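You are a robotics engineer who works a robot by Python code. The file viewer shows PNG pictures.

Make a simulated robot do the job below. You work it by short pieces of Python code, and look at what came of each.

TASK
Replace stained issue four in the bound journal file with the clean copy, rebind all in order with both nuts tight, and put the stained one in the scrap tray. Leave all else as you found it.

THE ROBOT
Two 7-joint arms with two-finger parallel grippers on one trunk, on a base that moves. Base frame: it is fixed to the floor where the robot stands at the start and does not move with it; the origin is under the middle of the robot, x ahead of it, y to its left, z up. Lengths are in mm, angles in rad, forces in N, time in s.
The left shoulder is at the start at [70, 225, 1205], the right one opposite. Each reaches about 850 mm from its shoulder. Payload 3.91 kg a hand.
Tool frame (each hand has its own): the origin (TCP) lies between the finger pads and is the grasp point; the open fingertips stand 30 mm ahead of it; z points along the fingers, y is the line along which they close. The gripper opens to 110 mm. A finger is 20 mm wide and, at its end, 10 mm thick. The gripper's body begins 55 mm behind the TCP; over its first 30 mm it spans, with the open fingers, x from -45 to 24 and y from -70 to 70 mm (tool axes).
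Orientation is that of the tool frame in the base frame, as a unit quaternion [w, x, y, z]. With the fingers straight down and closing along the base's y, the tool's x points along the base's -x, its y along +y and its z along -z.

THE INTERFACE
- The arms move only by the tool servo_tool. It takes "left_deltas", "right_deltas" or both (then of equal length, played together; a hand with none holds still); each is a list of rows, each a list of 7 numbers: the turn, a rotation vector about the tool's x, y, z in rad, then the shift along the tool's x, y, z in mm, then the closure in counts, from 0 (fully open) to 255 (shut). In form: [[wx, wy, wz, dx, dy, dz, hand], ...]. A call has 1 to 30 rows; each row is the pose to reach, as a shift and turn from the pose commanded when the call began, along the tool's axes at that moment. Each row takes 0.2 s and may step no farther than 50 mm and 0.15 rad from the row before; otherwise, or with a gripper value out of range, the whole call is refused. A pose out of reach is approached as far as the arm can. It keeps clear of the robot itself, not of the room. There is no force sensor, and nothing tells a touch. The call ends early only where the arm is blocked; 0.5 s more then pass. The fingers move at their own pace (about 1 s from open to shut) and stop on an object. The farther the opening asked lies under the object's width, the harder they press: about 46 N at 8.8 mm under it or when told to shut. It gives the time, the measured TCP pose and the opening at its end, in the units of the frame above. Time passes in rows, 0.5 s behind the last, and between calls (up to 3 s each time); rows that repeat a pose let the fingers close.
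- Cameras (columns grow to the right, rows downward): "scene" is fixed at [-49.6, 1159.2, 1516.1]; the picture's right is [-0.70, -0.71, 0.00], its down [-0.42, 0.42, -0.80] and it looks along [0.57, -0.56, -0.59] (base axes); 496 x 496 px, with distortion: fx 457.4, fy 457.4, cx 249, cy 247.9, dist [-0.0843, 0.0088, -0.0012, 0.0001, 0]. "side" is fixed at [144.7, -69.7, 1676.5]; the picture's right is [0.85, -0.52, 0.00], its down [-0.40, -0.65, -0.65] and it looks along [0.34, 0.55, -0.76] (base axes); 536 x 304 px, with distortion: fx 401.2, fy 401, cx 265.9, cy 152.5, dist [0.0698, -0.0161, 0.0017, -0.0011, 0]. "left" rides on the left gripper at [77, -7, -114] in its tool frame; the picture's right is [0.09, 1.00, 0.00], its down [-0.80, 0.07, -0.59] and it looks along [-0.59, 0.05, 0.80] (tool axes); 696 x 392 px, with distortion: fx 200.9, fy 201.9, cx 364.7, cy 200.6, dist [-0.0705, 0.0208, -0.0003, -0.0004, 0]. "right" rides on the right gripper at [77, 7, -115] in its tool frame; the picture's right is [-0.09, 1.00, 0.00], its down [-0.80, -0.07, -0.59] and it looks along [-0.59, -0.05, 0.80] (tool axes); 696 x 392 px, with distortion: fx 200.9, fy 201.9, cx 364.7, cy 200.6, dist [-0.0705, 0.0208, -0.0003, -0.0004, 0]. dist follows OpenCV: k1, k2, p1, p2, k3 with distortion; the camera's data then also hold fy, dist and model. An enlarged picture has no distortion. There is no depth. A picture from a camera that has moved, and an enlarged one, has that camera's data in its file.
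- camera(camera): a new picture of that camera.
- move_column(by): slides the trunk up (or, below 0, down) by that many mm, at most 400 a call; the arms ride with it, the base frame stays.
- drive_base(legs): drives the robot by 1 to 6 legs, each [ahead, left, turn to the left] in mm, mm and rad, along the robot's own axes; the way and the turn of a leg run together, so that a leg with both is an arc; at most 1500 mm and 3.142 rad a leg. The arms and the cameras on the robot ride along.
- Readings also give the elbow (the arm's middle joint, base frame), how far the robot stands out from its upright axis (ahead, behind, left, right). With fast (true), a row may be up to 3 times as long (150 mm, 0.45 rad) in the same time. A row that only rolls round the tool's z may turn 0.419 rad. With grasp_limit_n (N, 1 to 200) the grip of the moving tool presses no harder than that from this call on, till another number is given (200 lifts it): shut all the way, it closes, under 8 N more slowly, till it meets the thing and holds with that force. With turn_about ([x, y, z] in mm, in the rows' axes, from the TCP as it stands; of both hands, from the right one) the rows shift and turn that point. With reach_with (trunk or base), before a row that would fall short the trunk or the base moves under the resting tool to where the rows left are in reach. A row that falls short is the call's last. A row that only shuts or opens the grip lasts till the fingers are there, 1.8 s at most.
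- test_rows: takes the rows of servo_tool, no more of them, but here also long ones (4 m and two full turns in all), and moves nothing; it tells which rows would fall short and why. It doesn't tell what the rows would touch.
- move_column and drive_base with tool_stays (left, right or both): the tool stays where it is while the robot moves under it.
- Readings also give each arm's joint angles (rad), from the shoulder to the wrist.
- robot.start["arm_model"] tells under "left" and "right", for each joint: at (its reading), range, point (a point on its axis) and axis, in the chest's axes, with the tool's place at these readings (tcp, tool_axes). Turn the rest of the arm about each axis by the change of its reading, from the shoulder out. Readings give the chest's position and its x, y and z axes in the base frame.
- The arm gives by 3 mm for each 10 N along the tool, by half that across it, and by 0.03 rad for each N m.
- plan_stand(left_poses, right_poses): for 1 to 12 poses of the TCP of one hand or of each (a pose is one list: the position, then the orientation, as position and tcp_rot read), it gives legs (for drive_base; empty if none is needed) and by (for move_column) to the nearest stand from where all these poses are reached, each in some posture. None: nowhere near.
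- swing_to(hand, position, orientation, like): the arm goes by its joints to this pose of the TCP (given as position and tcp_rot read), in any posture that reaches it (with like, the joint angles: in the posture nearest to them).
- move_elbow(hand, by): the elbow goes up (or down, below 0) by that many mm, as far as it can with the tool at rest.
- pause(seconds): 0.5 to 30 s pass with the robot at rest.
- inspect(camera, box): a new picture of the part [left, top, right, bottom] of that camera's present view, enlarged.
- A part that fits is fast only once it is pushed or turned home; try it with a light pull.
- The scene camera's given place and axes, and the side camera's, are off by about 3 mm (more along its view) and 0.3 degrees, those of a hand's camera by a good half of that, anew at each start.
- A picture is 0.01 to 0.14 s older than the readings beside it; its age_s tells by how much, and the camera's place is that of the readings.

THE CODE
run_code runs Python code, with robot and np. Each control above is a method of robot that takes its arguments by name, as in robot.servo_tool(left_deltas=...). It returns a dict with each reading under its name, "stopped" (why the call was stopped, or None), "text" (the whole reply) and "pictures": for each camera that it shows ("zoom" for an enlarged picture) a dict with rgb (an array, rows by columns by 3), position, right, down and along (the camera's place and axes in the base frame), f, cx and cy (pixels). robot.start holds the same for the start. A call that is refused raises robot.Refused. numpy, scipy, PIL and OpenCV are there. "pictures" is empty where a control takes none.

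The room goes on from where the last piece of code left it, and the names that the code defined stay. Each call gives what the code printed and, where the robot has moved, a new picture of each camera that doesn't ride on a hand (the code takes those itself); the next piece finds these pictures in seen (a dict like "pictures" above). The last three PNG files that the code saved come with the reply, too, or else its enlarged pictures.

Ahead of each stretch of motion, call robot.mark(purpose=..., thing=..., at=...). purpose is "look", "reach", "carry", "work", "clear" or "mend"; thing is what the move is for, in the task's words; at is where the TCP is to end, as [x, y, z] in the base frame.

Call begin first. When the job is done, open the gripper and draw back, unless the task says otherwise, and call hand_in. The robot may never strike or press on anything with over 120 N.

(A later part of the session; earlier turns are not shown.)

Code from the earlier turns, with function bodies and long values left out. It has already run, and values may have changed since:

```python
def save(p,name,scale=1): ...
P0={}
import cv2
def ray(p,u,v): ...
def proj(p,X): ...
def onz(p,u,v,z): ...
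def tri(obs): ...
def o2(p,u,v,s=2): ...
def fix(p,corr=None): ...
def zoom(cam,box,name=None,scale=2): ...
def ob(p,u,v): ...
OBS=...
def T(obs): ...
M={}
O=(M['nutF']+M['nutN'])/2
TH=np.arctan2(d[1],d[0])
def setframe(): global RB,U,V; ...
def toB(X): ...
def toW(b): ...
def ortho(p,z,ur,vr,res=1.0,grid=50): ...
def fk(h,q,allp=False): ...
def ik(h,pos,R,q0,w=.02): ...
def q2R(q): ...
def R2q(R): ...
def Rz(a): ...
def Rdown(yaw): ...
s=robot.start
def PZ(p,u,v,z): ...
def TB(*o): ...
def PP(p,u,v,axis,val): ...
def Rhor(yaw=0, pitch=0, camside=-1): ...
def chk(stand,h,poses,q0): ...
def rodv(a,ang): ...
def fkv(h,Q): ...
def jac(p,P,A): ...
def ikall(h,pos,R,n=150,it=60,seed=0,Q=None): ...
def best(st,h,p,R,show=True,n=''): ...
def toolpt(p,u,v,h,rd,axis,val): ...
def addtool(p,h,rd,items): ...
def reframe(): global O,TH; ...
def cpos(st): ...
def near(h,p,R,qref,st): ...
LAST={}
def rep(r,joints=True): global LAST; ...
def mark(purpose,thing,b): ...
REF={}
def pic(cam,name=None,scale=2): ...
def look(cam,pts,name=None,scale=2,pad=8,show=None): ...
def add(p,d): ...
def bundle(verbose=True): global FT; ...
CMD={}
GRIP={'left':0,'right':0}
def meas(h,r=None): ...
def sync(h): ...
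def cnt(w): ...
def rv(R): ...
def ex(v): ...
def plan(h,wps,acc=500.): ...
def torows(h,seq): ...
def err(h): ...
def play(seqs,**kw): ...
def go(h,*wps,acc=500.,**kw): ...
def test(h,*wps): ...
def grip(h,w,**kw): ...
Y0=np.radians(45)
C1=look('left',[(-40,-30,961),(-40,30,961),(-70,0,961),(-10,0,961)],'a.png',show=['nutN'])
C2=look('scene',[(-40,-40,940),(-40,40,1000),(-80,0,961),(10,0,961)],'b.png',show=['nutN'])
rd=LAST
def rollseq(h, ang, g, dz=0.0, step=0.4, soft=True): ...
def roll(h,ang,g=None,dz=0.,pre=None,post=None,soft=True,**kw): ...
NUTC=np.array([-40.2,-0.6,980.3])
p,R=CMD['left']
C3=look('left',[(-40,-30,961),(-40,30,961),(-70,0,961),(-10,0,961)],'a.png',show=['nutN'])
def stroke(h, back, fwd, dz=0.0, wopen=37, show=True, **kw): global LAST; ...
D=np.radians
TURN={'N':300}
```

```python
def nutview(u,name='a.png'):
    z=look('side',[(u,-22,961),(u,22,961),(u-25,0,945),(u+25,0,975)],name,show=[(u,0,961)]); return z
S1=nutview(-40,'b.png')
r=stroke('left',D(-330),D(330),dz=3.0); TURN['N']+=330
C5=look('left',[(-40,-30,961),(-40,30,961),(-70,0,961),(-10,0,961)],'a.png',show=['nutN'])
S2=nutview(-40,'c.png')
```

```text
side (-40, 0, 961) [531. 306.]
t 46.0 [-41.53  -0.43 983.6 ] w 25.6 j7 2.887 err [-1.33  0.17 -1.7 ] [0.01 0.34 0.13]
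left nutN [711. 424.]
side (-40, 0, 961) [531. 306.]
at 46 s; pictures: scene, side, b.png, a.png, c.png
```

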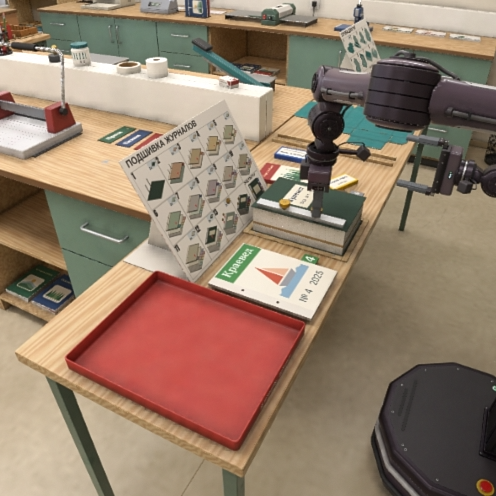

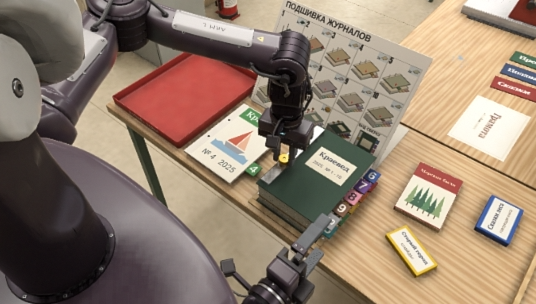

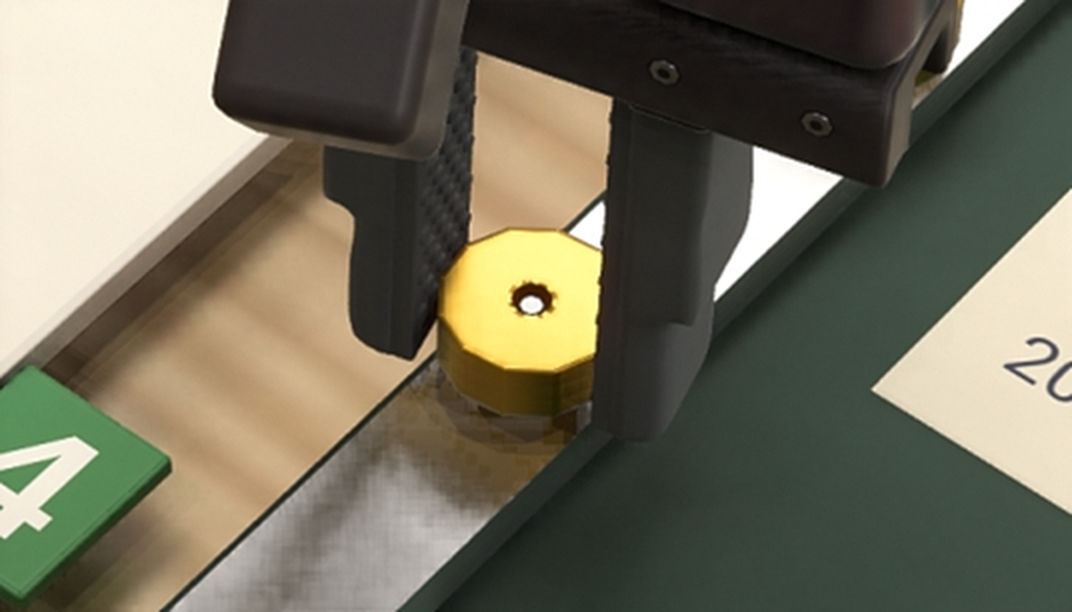

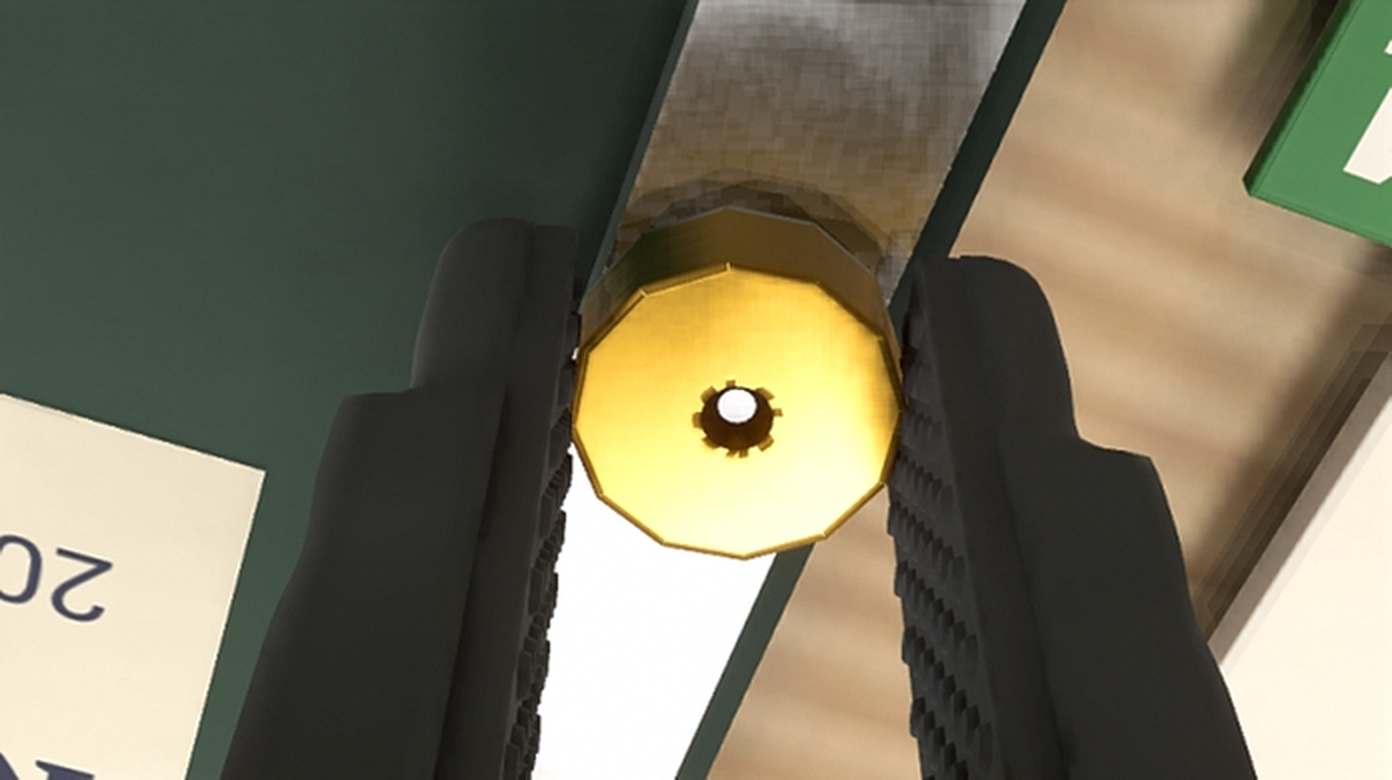

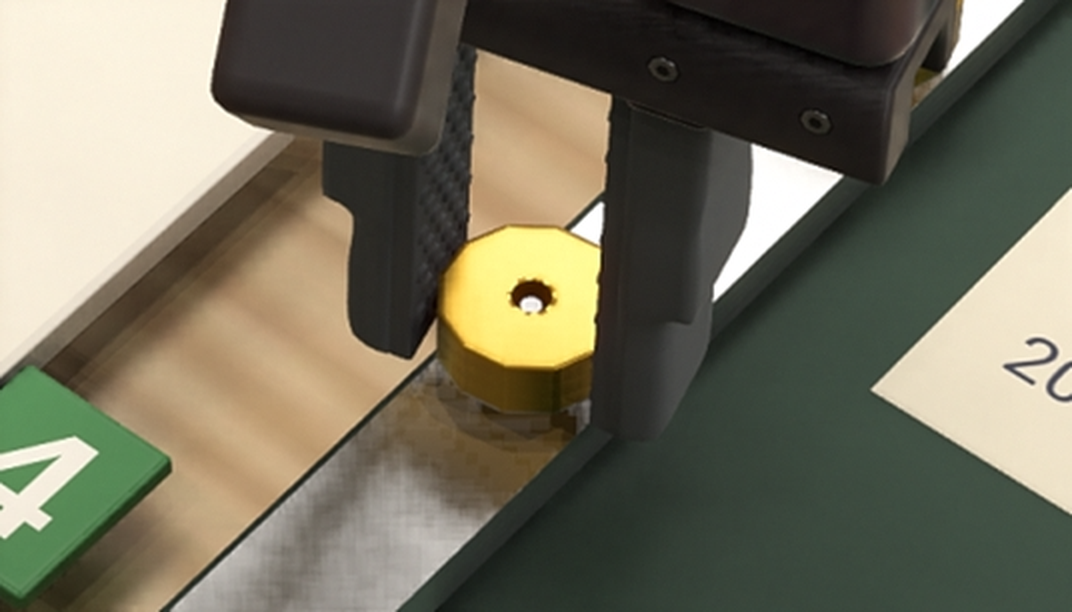

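```python
r=robot.camera(camera='left'); print(r.keys()); print(r['text'])
def campose2tcp(p,ref,rd0,h):
    R0=np.c_[ref['right'],ref['down'],ref['along']]; Rt0=q2R(rd0[h+'_tcp_rot'])
    Rm=Rt0.T@R0; tm=Rt0.T@(np.array(ref['position'])-rd0[h+'_position'])
    R=np.c_[p['right'],p['down'],p['along']]@Rm.T
    return toB(np.array(p['position'])-R@tm),RB.T@R
for z in (C1,C3,C5,r['pictures']['left']):
    p,R=campose2tcp(z,P0['left'],s,'left'); print(p,R[:,2].round(4)*100)
print(meas('left'))
```

```text
dict_keys(['stopped', 'text', 'taken', 'pictures'])
taken
[-40.93  -0.86 980.75] [  -0.51   -0.11 -100.  ]
[-41.28   0.89 981.28] [   0.02    0.02 -100.  ]
[-42.9    0.82 982.19] [ -0.51   0.3  -99.99]
[-42.9    0.82 982.19] [ -0.51   0.3  -99.99]
(array([-41.53,  -0.43, 983.6 ]), array([[-0.97, -0.26, -0.01],
       [-0.26,  0.97,  0.  ],
       [ 0.01,  0.  , -1.  ]]))
at 46 s; pictures: none, as the robot has not moved
```

```python
r=robot.pause(seconds=0.5); rep(r)
z=pic('left'); p,R=campose2tcp(z,P0['left'],s,'left'); print(p,R[:,2].round(4)*100)
z=pic('right'); p,R=campose2tcp(z,P0['right'],s,'right'); print(p,R[:,2].round(4)*100)
print(r['text'])
```

```text
t 46.5 stopped: None
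  left [-41.5   -0.34 983.6 ] z [-0.  0. -1.] x [-0.97 -0.26  0.  ] w 25.6 [ 1.72  0.46 -1.91  1.52 -1.31  0.15  2.88]
  right [-213.17 -198.55 1034.5 ] z [ 1.    0.01 -0.  ] x [-0.01  1.   -0.  ] w 110.1 [-0.46  0.42 -1.09  2.29  1.09  0.15  1.35]
[-42.84   0.89 982.15] [ -0.55   0.28 -99.99]
[-211.7 -199.  1037. ] [100.01   0.16   0.13]
time: 46.5
left_position: [483.3, 409.3, 983.6]
left_tcp_rot: [-0.002, -0.288, 0.958, 0.001]
left_gripper_width: 25.6
left_joint angles: [1.724, 0.461, -1.909, 1.518, -1.311, 0.152, 2.883]
left_elbow: [250.4, 558.3, 1316.4]
right_position: [383.3, 166.9, 1034.5]
right_tcp_rot: [0.412, 0.411, 0.576, 0.574]
right_gripper_width: 110.1
right_joint angles: [-0.464, 0.424, -1.089, 2.286, 1.089, 0.147, 1.347]
right_elbow: [92.5, -203.6, 1029.7]
trunk travel left (down, up): [-780.0, 160.0]
robot x, y, heading: [29.6, 126.5, 0.325]
stands out: [572.0, 265.0, 418.0, 404.0]
chest position: [33.7, 127.8, 1283.3]
chest axes: [[0.9473, 0.3204, -0.0032], [-0.3204, 0.9473, -0.0003], [0.0029, 0.0013, 1.0]]
at 47 s; pictures: scene, side
```

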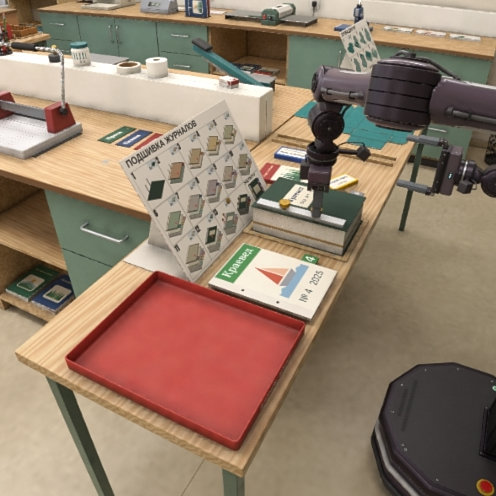

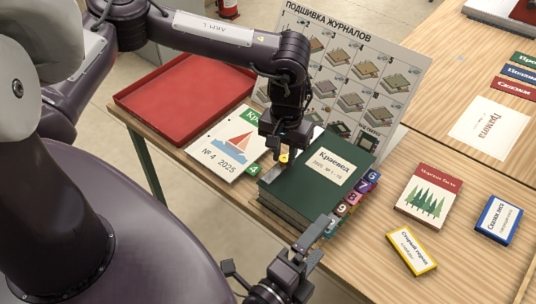

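```python
def stroke(h,back,fwd,dz=0.,dzb=0.,wopen=37,**kw):
    p,R=CMD[h]; go_=float(round(cnt(wopen))); rows=[[0,0,0,0,0,0,go_]]
    nb=int(np.ceil(abs(back)/.415)); nf=int(np.ceil(abs(fwd)/.415))
    for i in range(1,nb+1): rows.append([0,0,-back*i/nb,0,0,-dzb*i/nb,go_])
    rows.append([0,0,-back,0,0,-dzb,255.])
    for i in range(1,nf+1): rows.append([0,0,-back-fwd*i/nf,0,0,-dzb-dz*i/nf,255.])
    r=robot.servo_tool(**{h+'_deltas':[[float(x) for x in w] for w in rows]},**kw)
    CMD[h]=(p-R[:,2]*(dz+dzb),R@Rz(-back-fwd)); GRIP[h]=255
    if r['stopped']: print('STOPPED',r['text'])
    global LAST; LAST=r
    pm,Rm=meas(h); print('t',r['time'],pm,'w',r[h+'_gripper_width'],'j7',r[h+'_joint angles'][6],'err',pm-CMD[h][0],np.degrees(rv(Rm@CMD[h][1].T)))
    return r
def nutz(z,u):
    # height of the nut's top face from its far edge in the side camera
    q=fix(z); im=z['rgb'].astype(float); y=(im[...,0]+im[...,1])/2-im[...,2]
    dirh=toB(q['position'])-[u,0,0]; dirh[2]=0; dirh/=-np.linalg.norm(dirh)
    zs=np.arange(952,985,.05); out=[]
    for a in (-.25,0,.25):
        e=np.array([u,0,0])+Rz(a)@dirh*13.4
        px=proj(q,toW(e+np.outer(zs,[0,0,1]))).astype(np.float32)
        val=cv2.remap(y.astype(np.float32),px[:,0][None],px[:,1][None],cv2.INTER_LINEAR)[0]
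        hi=np.where(val>(np.percentile(val[:60],50)+np.percentile(val[-60:],50))/2)[0]
        out.append(zs[hi.max()])
    return np.mean(out)
print(nutz(REF['side_nuts'],-40),nutz(S1,-40),nutz(S2,-40))
zp=nutz(S2,-40)
for k in range(3):
    r=stroke('left',D(-330),D(330),dz=3.0,dzb=-2.1); TURN['N']+=330
    S2=nutview(-40,'b.png'); zn=nutz(S2,-40); print('turns',TURN['N']/360,'nut top',zn,'rise',zn-zp)
    if zn-zp>1.8 or r['stopped']: break
    zp=zn
C5=look('left',[(-40,-30,961),(-40,30,961),(-70,0,961),(-10,0,961)],'a.png')
```

```text
959.7666666666596 962.1666666666574 962.8166666666569
t 54.2 [-40.33  -0.31 985.5 ] w 24.0 j7 2.89 err [-0.13  0.29 -0.7 ] [-0.34  0.01  0.35]
side (-40, 0, 961) [531. 306.]
turns 4.5 nut top 965.5666666666543 rise 2.749999999997385
at 54 s; pictures: scene, side, b.png, a.png
```

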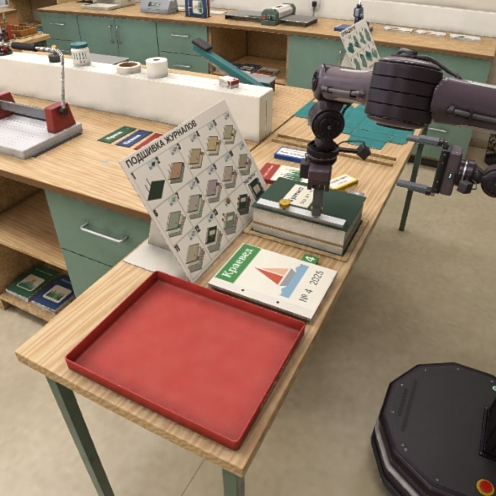

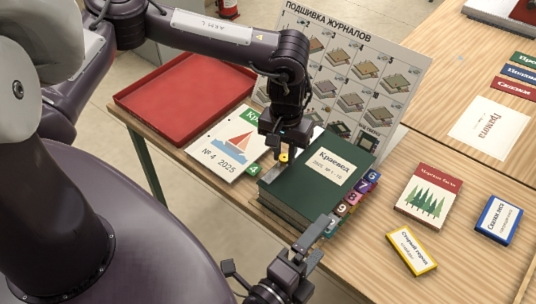

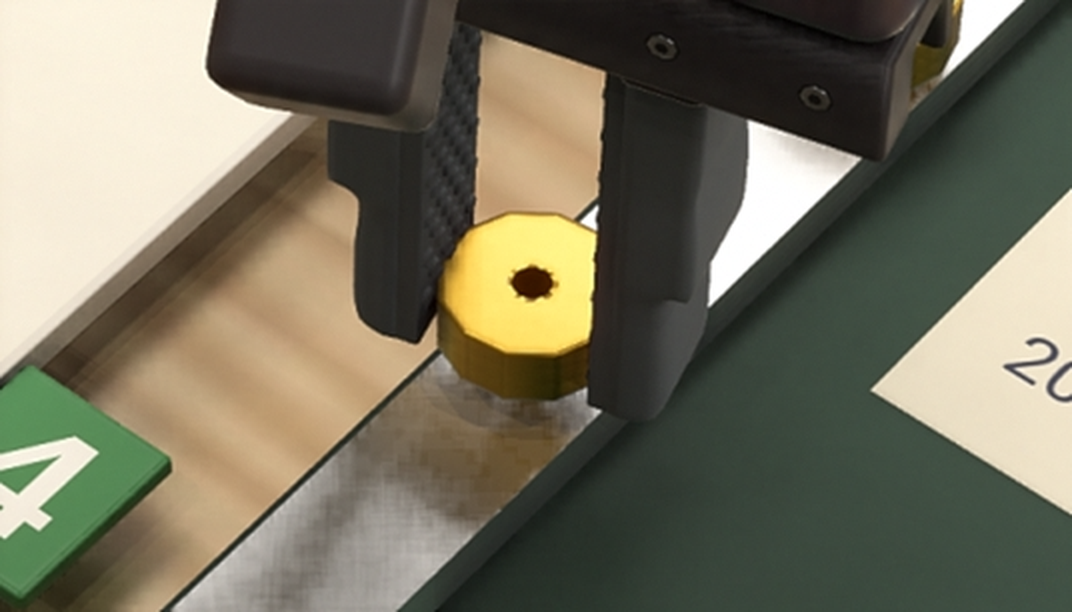

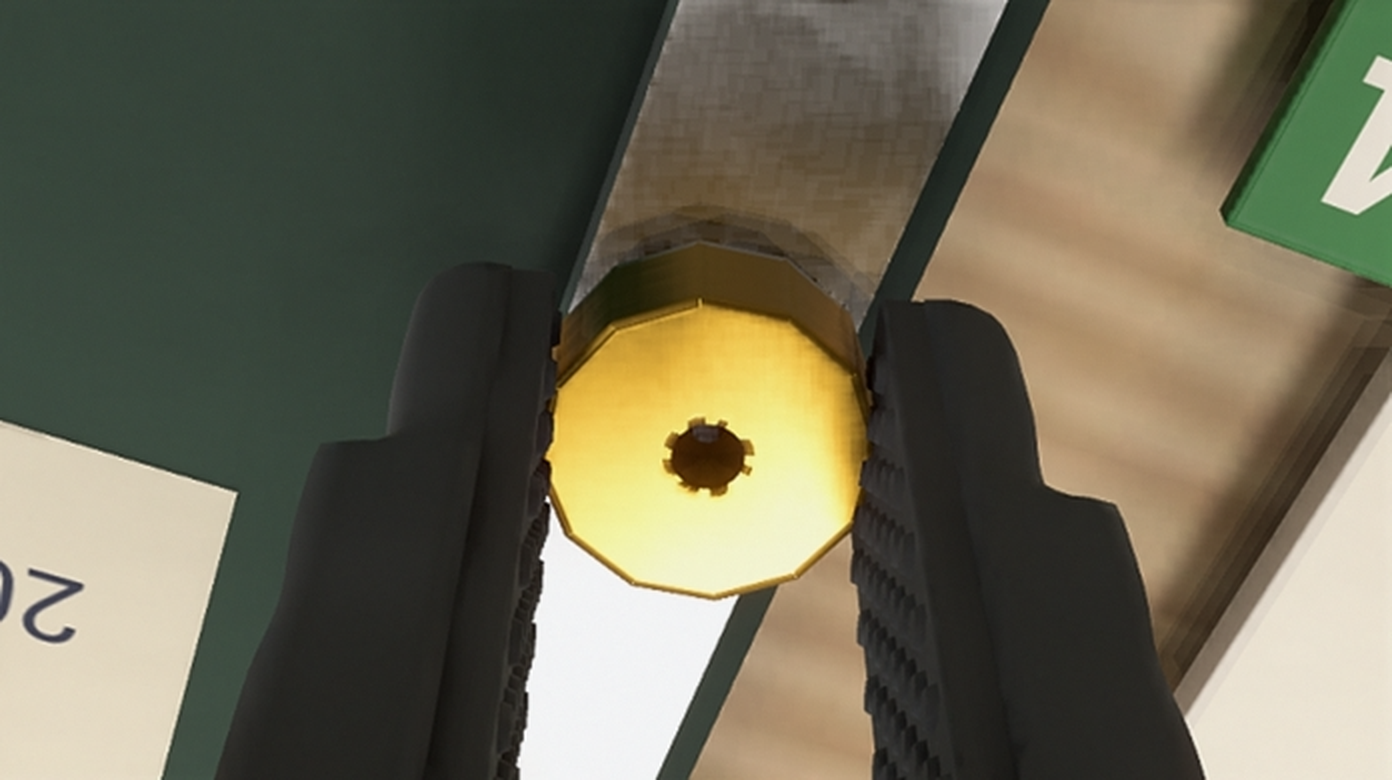

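```python
print(CMD['left'][0], np.degrees(np.arctan2(-CMD['left'][1][1,0],-CMD['left'][1][0,0])))
NUTOFF={'N':CMD['left'][0].copy()}
x,y,_=CMD['left'][0]
mark('carry','near nut',(15,62,895.5))
r=go('left',dict(p=(x,y,1008),v=50,r=8),dict(p=(-15,30,1020),R=Rdown(D(240)),om=1.9,r=20),dict(p=(15,62,1000),R=Rdown(D(100)),om=1.9,r=20),dict(p=(15,62,960),R=Rdown(D(90)),v=120),dict(p=(15,62,905),v=120),dict(p=(15,62,895.8),v=25),fast=True,acc=700)
E1=look('scene',[(-45,0,940),(45,0,970),(15,62,855),(50,62,860)],'a.png',2.5,show=[(15,62,860.5),(-40,0,962)])
E2=look('left',[(15,62,860),(-20,62,870),(50,62,870),(15,90,870),(15,35,870)],'b.png')
E3=look('side',[(-40,-22,961),(-40,22,961),(-65,0,945),(-15,0,975)],'c.png')
```

```text
[-40.2  -0.6 986.2] 14.999999999999986
rows 23
t 59.1 stopped: None
  left [ 14.56  62.96 895.  ] z [-0.01 -0.   -1.  ] x [ 0.01 -1.    0.  ] w 24.0 [ 1.67  0.37 -2.24  1.2  -1.    0.3  -2.25]
  right [-213.36 -198.48 1034.5 ] z [1. 0. 0.] x [-0.  1. -0.] w 110.1 [-0.46  0.43 -1.09  2.28  1.09  0.15  1.35]
   left meas-cmd [-0.44  0.96 -0.8 ] deg [-0.01  0.41  0.33]
scene (15, 62, 860.5) [ 421. 1070.]
scene (-40, 0, 962) [1014.  334.]
at 59 s; pictures: scene, side, a.png, b.png, c.png
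```

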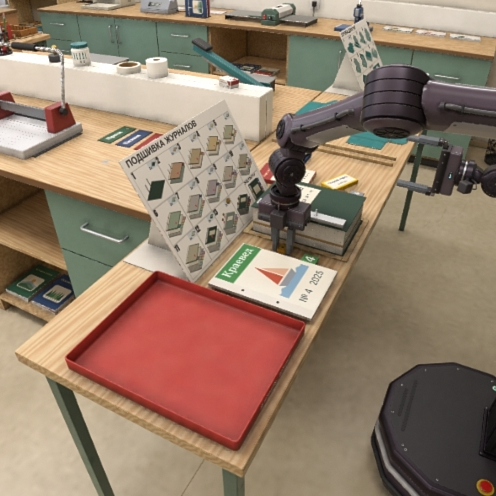

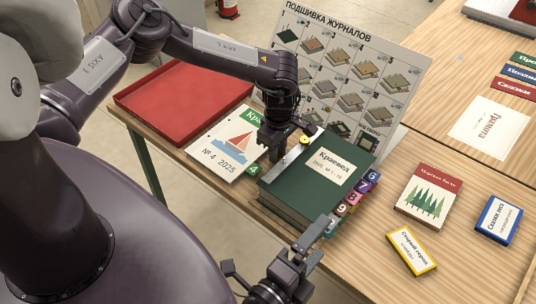

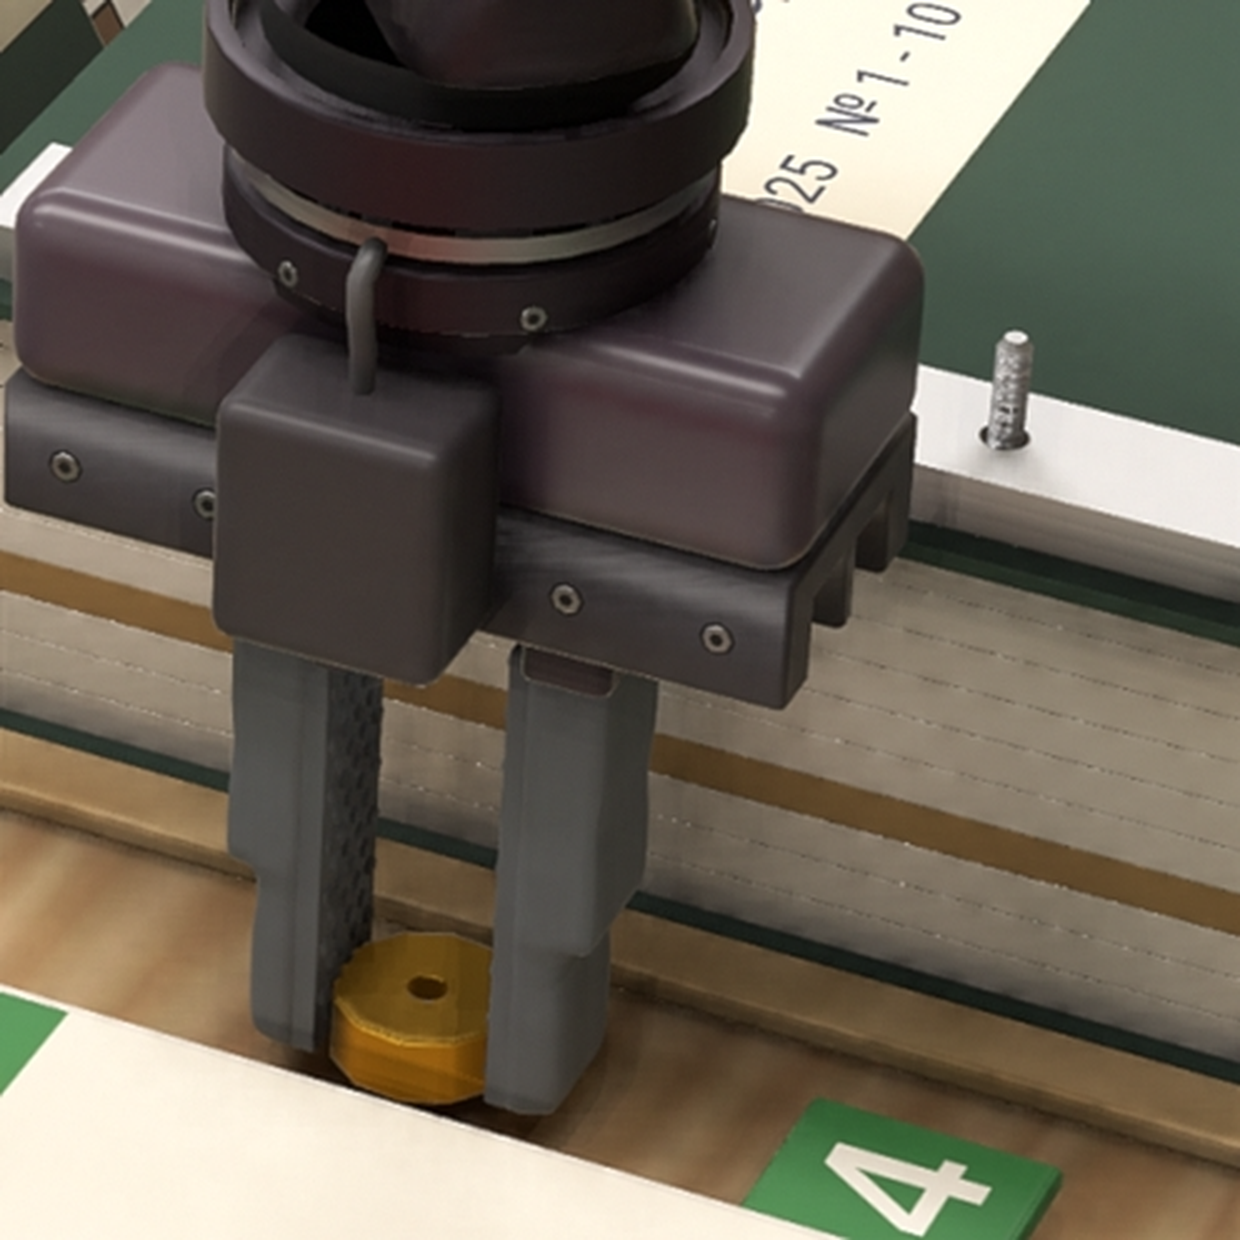

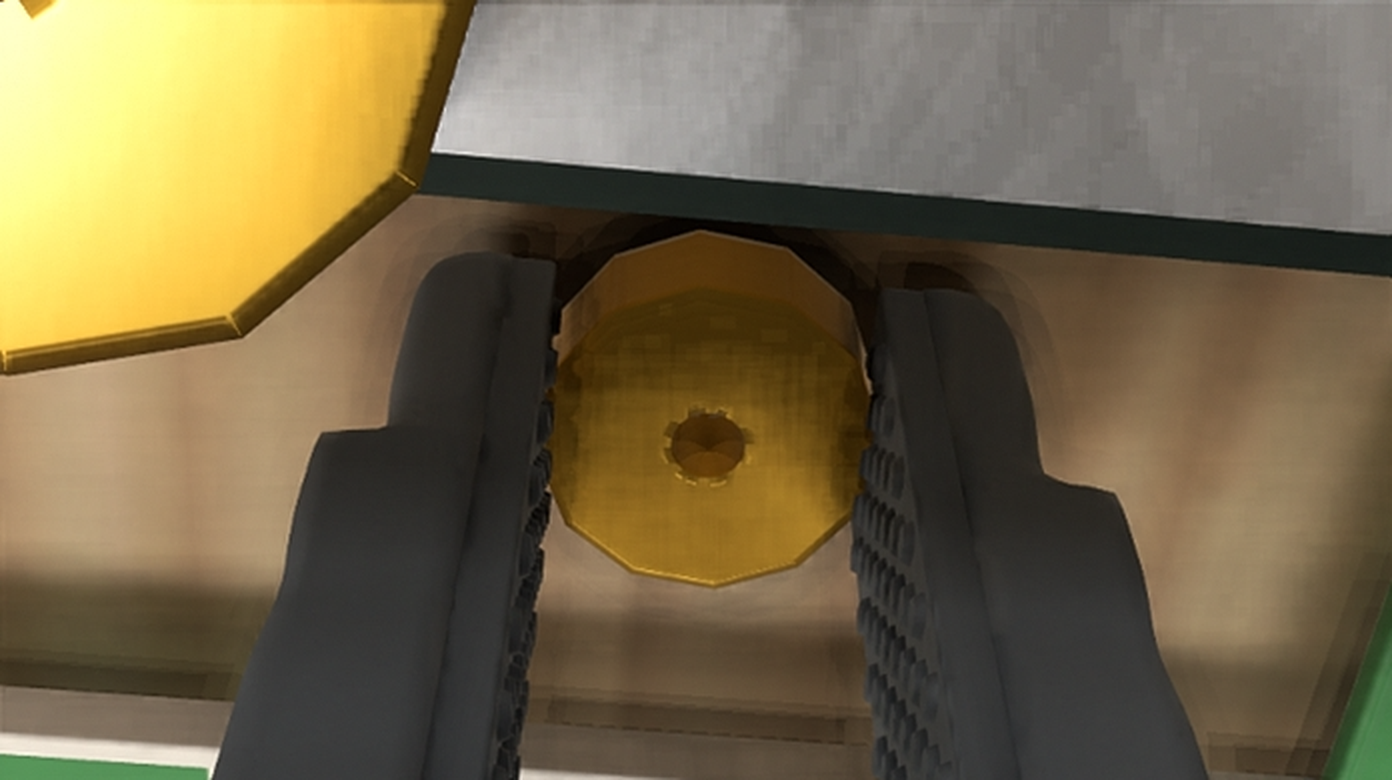

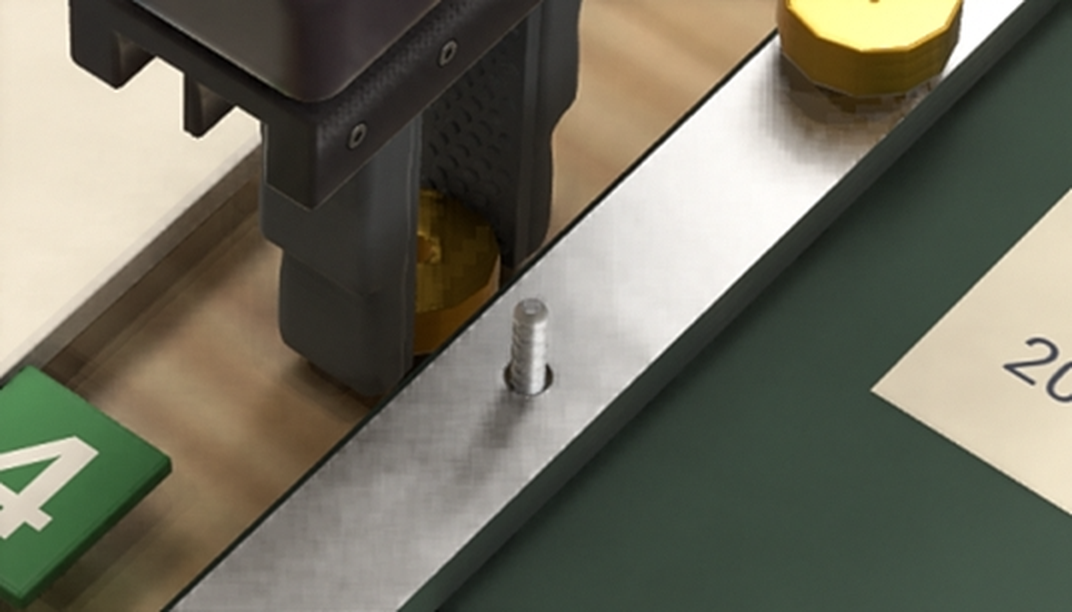

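```python
print(PP(E1,428,988,1,62.3))
print('post',PP(E1,1016,337,1,0),PP(E1,996,370,1,0),PP(E1,1032,372,1,0),[PZ(E1,*x,945.4) for x in [(979,435),(1030,439)]])
mark('clear','near nut',(15,62,1000))
grip('left',44)
E4=look('scene',[(-45,0,940),(45,0,970),(15,62,855),(50,62,860)],'a.png',2.5)
print('far verts',[np.degrees(np.arctan2(*(PZ(REF['side_nuts'],*x,961)-[40,0,0])[[1,0]])) for x in [(708,166),(730,131),(765,116),(852,129),(888,190),(874,225),(836,242),(785,245),(739,234)]])
mark('reach','far nut',(40,-0.3,980.3))
r=go('left',dict(p=(15,62,1012),v=160,r=15),dict(p=(40,-0.3,1015),R=Rdown(Y0),om=.7,r=15),dict(p=(40,-0.3,980.3),v=70))
C1=look('left',[(40,-30,961),(40,30,961),(70,0,961),(10,0,961)],'b.png',show=['nutF'])
C2=look('scene',[(40,-40,940),(40,40,1000),(80,0,961),(-10,0,961),(15,62,860)],'c.png',show=['nutF'])
```

```text
[ 14.41  62.3  875.03]
post [-40.4    0.   961.74] [-38.11   0.   955.87] [-43.15   0.   956.98] [array([-36.84,   0.48, 945.4 ]), array([-43.38,  -1.74, 945.4 ])]
t 60.1 stopped: None
  left [ 15.    62.71 895.2 ] z [-0.01 -0.   -1.  ] x [-0. -1.  0.] w 43.8 [ 1.67  0.36 -2.24  1.2  -1.    0.31 -2.25]
  right [-213.26 -198.51 1034.5 ] z [1. 0. 0.] x [-0.  1. -0.] w 110.1 [-0.46  0.43 -1.09  2.28  1.09  0.15  1.35]
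   left meas-cmd [-0.    0.71 -0.6 ] deg [-0.01  0.41 -0.09]
far verts [np.float64(119.13642109730145), np.float64(84.80190221186784), np.float64(58.09681133195296), np.float64(-0.8242001851794065), np.float64(-59.47826563413734), np.float64(-90.71985518609172), np.float64(-118.93102115851714), np.float64(-151.6279587816475), np.float64(179.63988542851453)]
rows 13
t 63.1 stopped: None
  left [ 39.21  -0.21 979.8 ] z [-0.  0. -1.] x [-0.71 -0.71 -0.  ] w 43.8 [ 1.86  0.18 -2.32  1.16 -1.02  0.52 -2.91]
  right [-213.2  -198.96 1034.5 ] z [1. 0. 0.] x [-0.  1. -0.] w 110.1 [-0.46  0.43 -1.09  2.28  1.09  0.15  1.35]
   left meas-cmd [-0.79  0.09 -0.5 ] deg [0.11 0.03 0.02]
left nutF [670. 417.]
scene nutF [470. 200.]
at 63 s; pictures: scene, side, a.png, b.png, c.png
```

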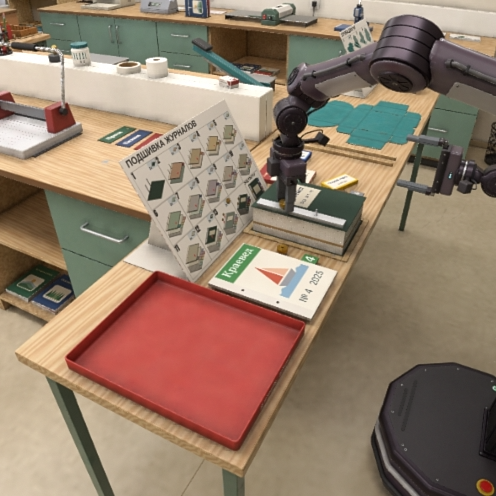

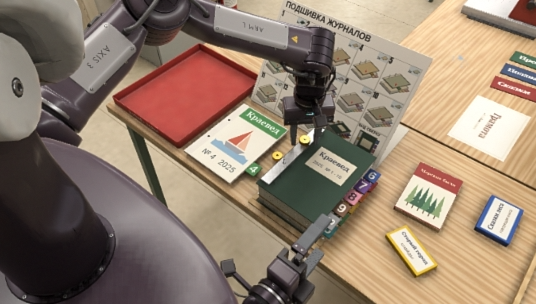

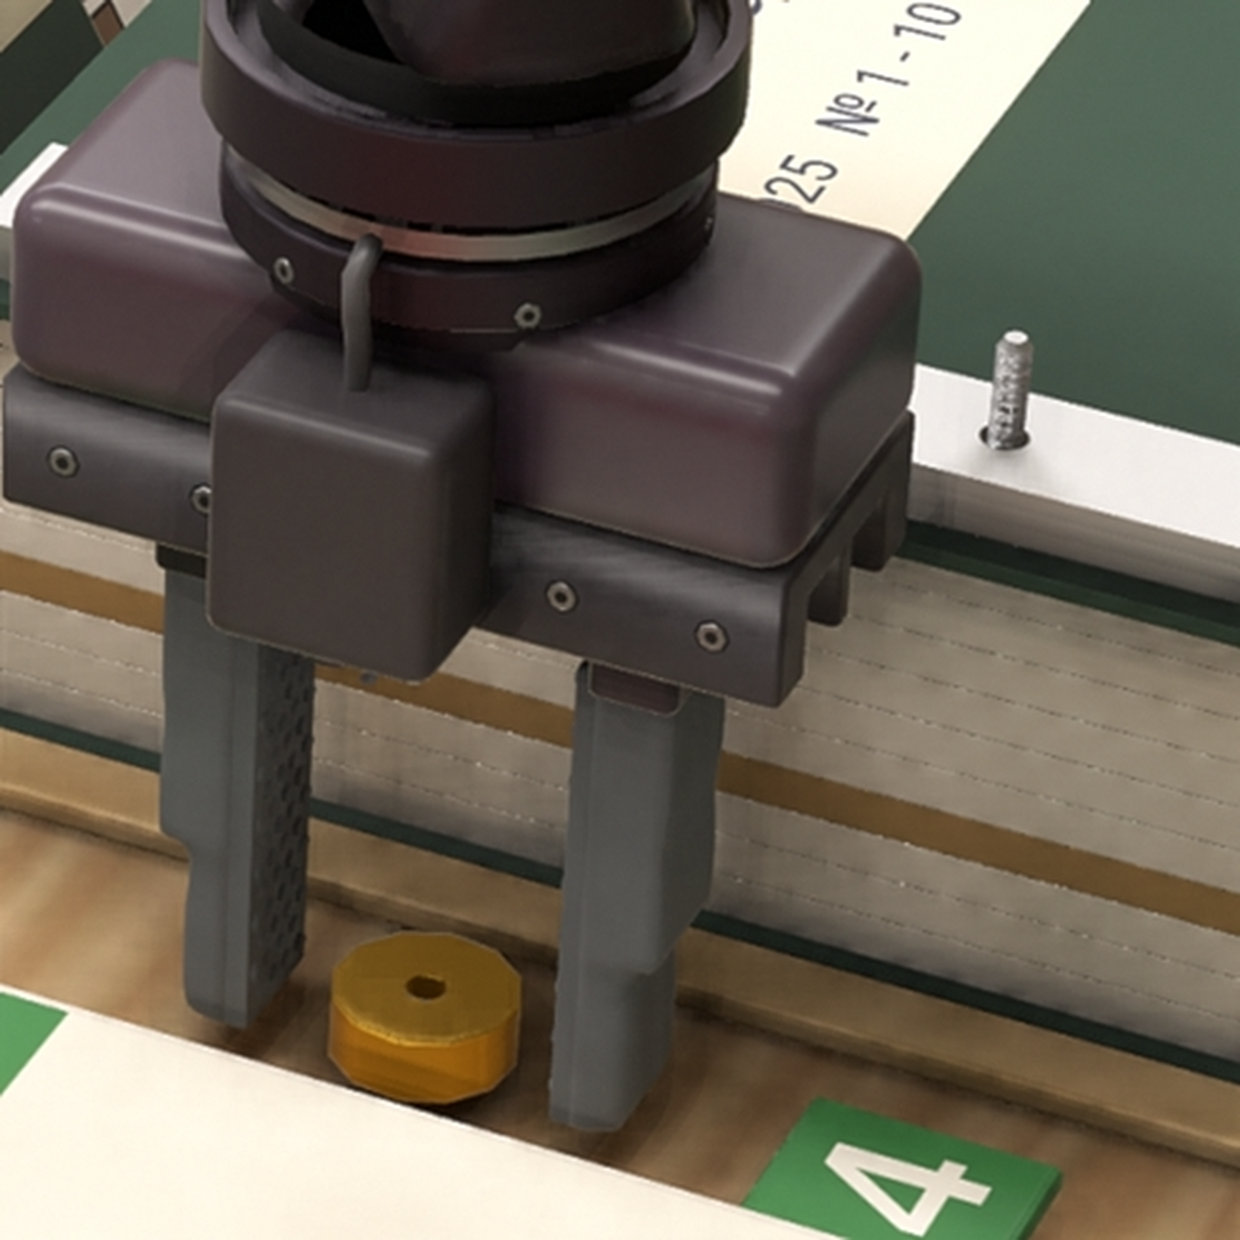

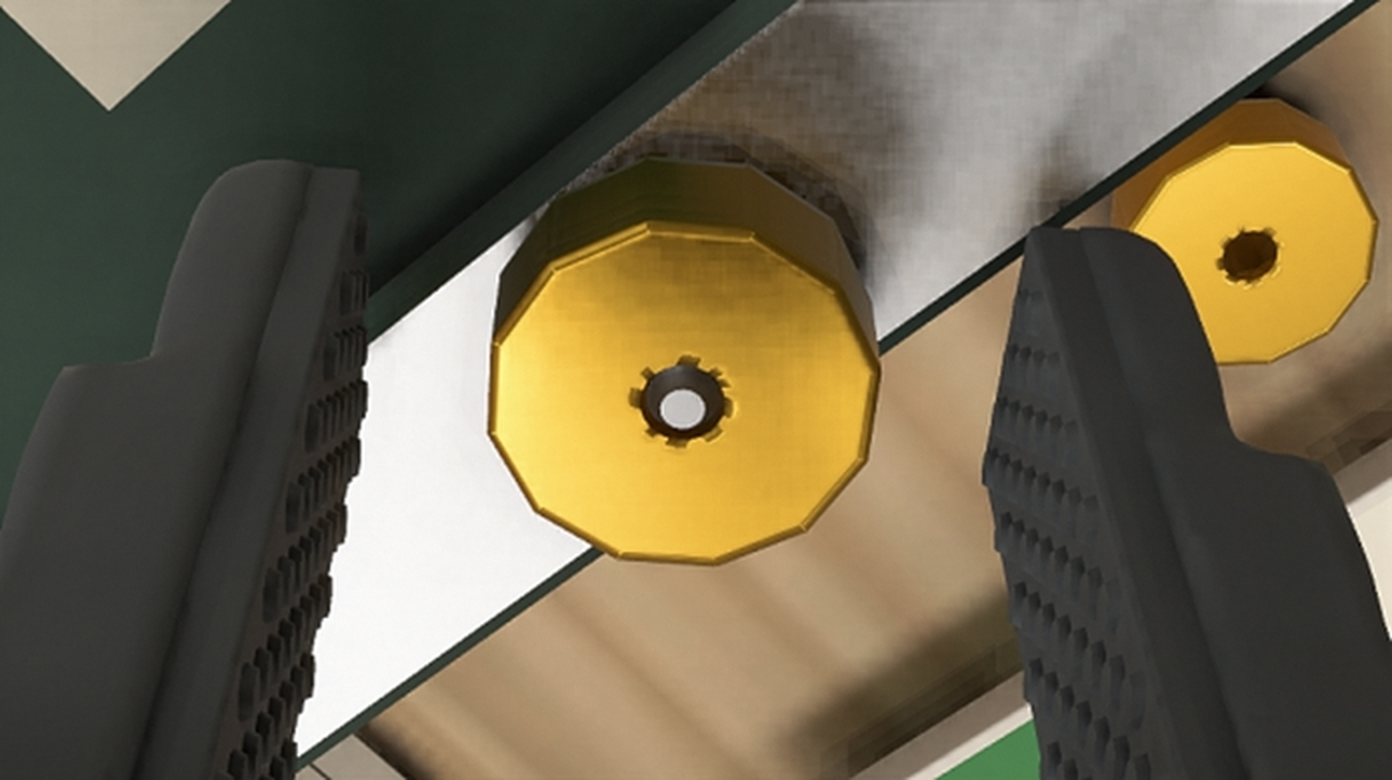

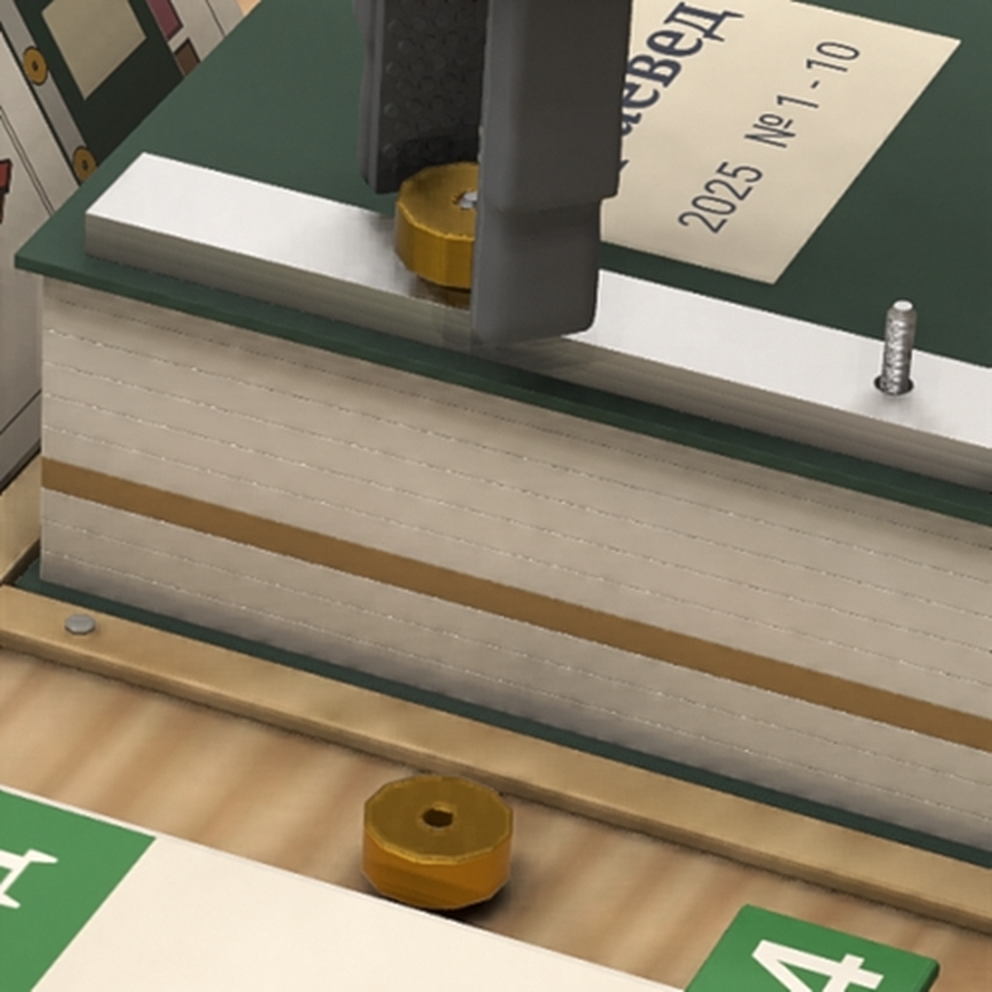

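```python
mark('work','far nut',(40,-0.3,985))
r=roll('left',D(330),g=255,dz=.75,pre=255); TURN['F']=330
for k in range(3):
    r=stroke('left',D(-330),D(330),dz=.75); TURN['F']+=330
    if r['stopped']: break
S1=nutview(40,'a.png'); print(nutz(REF['side_nuts'],40),nutz(S1,40))
r=stroke('left',D(-330),D(330),dz=3.2); TURN['F']+=330
S2=nutview(40,'b.png'); print(nutz(S2,40))
C5=look('left',[(40,-30,961),(40,30,961),(70,0,961),(10,0,961)],'c.png')
```

```text
t 67.6 stopped: None
  left [ 38.64  -0.02 982.1 ] z [-0.  0. -1.] x [-0.96 -0.26  0.  ] w 25.5 [ 1.67  0.25 -1.94  1.03 -1.32  0.26  2.63]
  right [-213.64 -198.7  1034.7 ] z [1. 0. 0.] x [-0.  1. -0.] w 110.1 [-0.46  0.42 -1.09  2.28  1.09  0.15  1.35]
   left meas-cmd [-1.36  0.28  1.05] deg [0.   0.11 0.13]
t 75.3 [ 40.34   0.36 982.4 ] w 24.2 j7 2.63 err [0.34 0.66 0.6 ] [0.12 0.11 0.13]
t 82.8 [ 39.87  -0.43 983.2 ] w 25.5 j7 2.648 err [-0.13 -0.13  0.65] [0.12 0.11 0.49]
t 90.5 [ 39.36   0.58 984.  ] w 25.7 j7 2.63 err [-0.64  0.88  0.7 ] [ 0.11 -0.    0.13]
side (40, 0, 961) [533. 304.]
960.316666666659 963.483333333323
t 98.0 [ 40.98  -1.22 987.  ] w 24.1 j7 2.628 err [ 0.98 -0.92  0.5 ] [-0.1   0.58  0.35]
side (40, 0, 961) [533. 304.]
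967.4999999999859
at 98 s; pictures: scene, side, a.png, b.png, c.png
```

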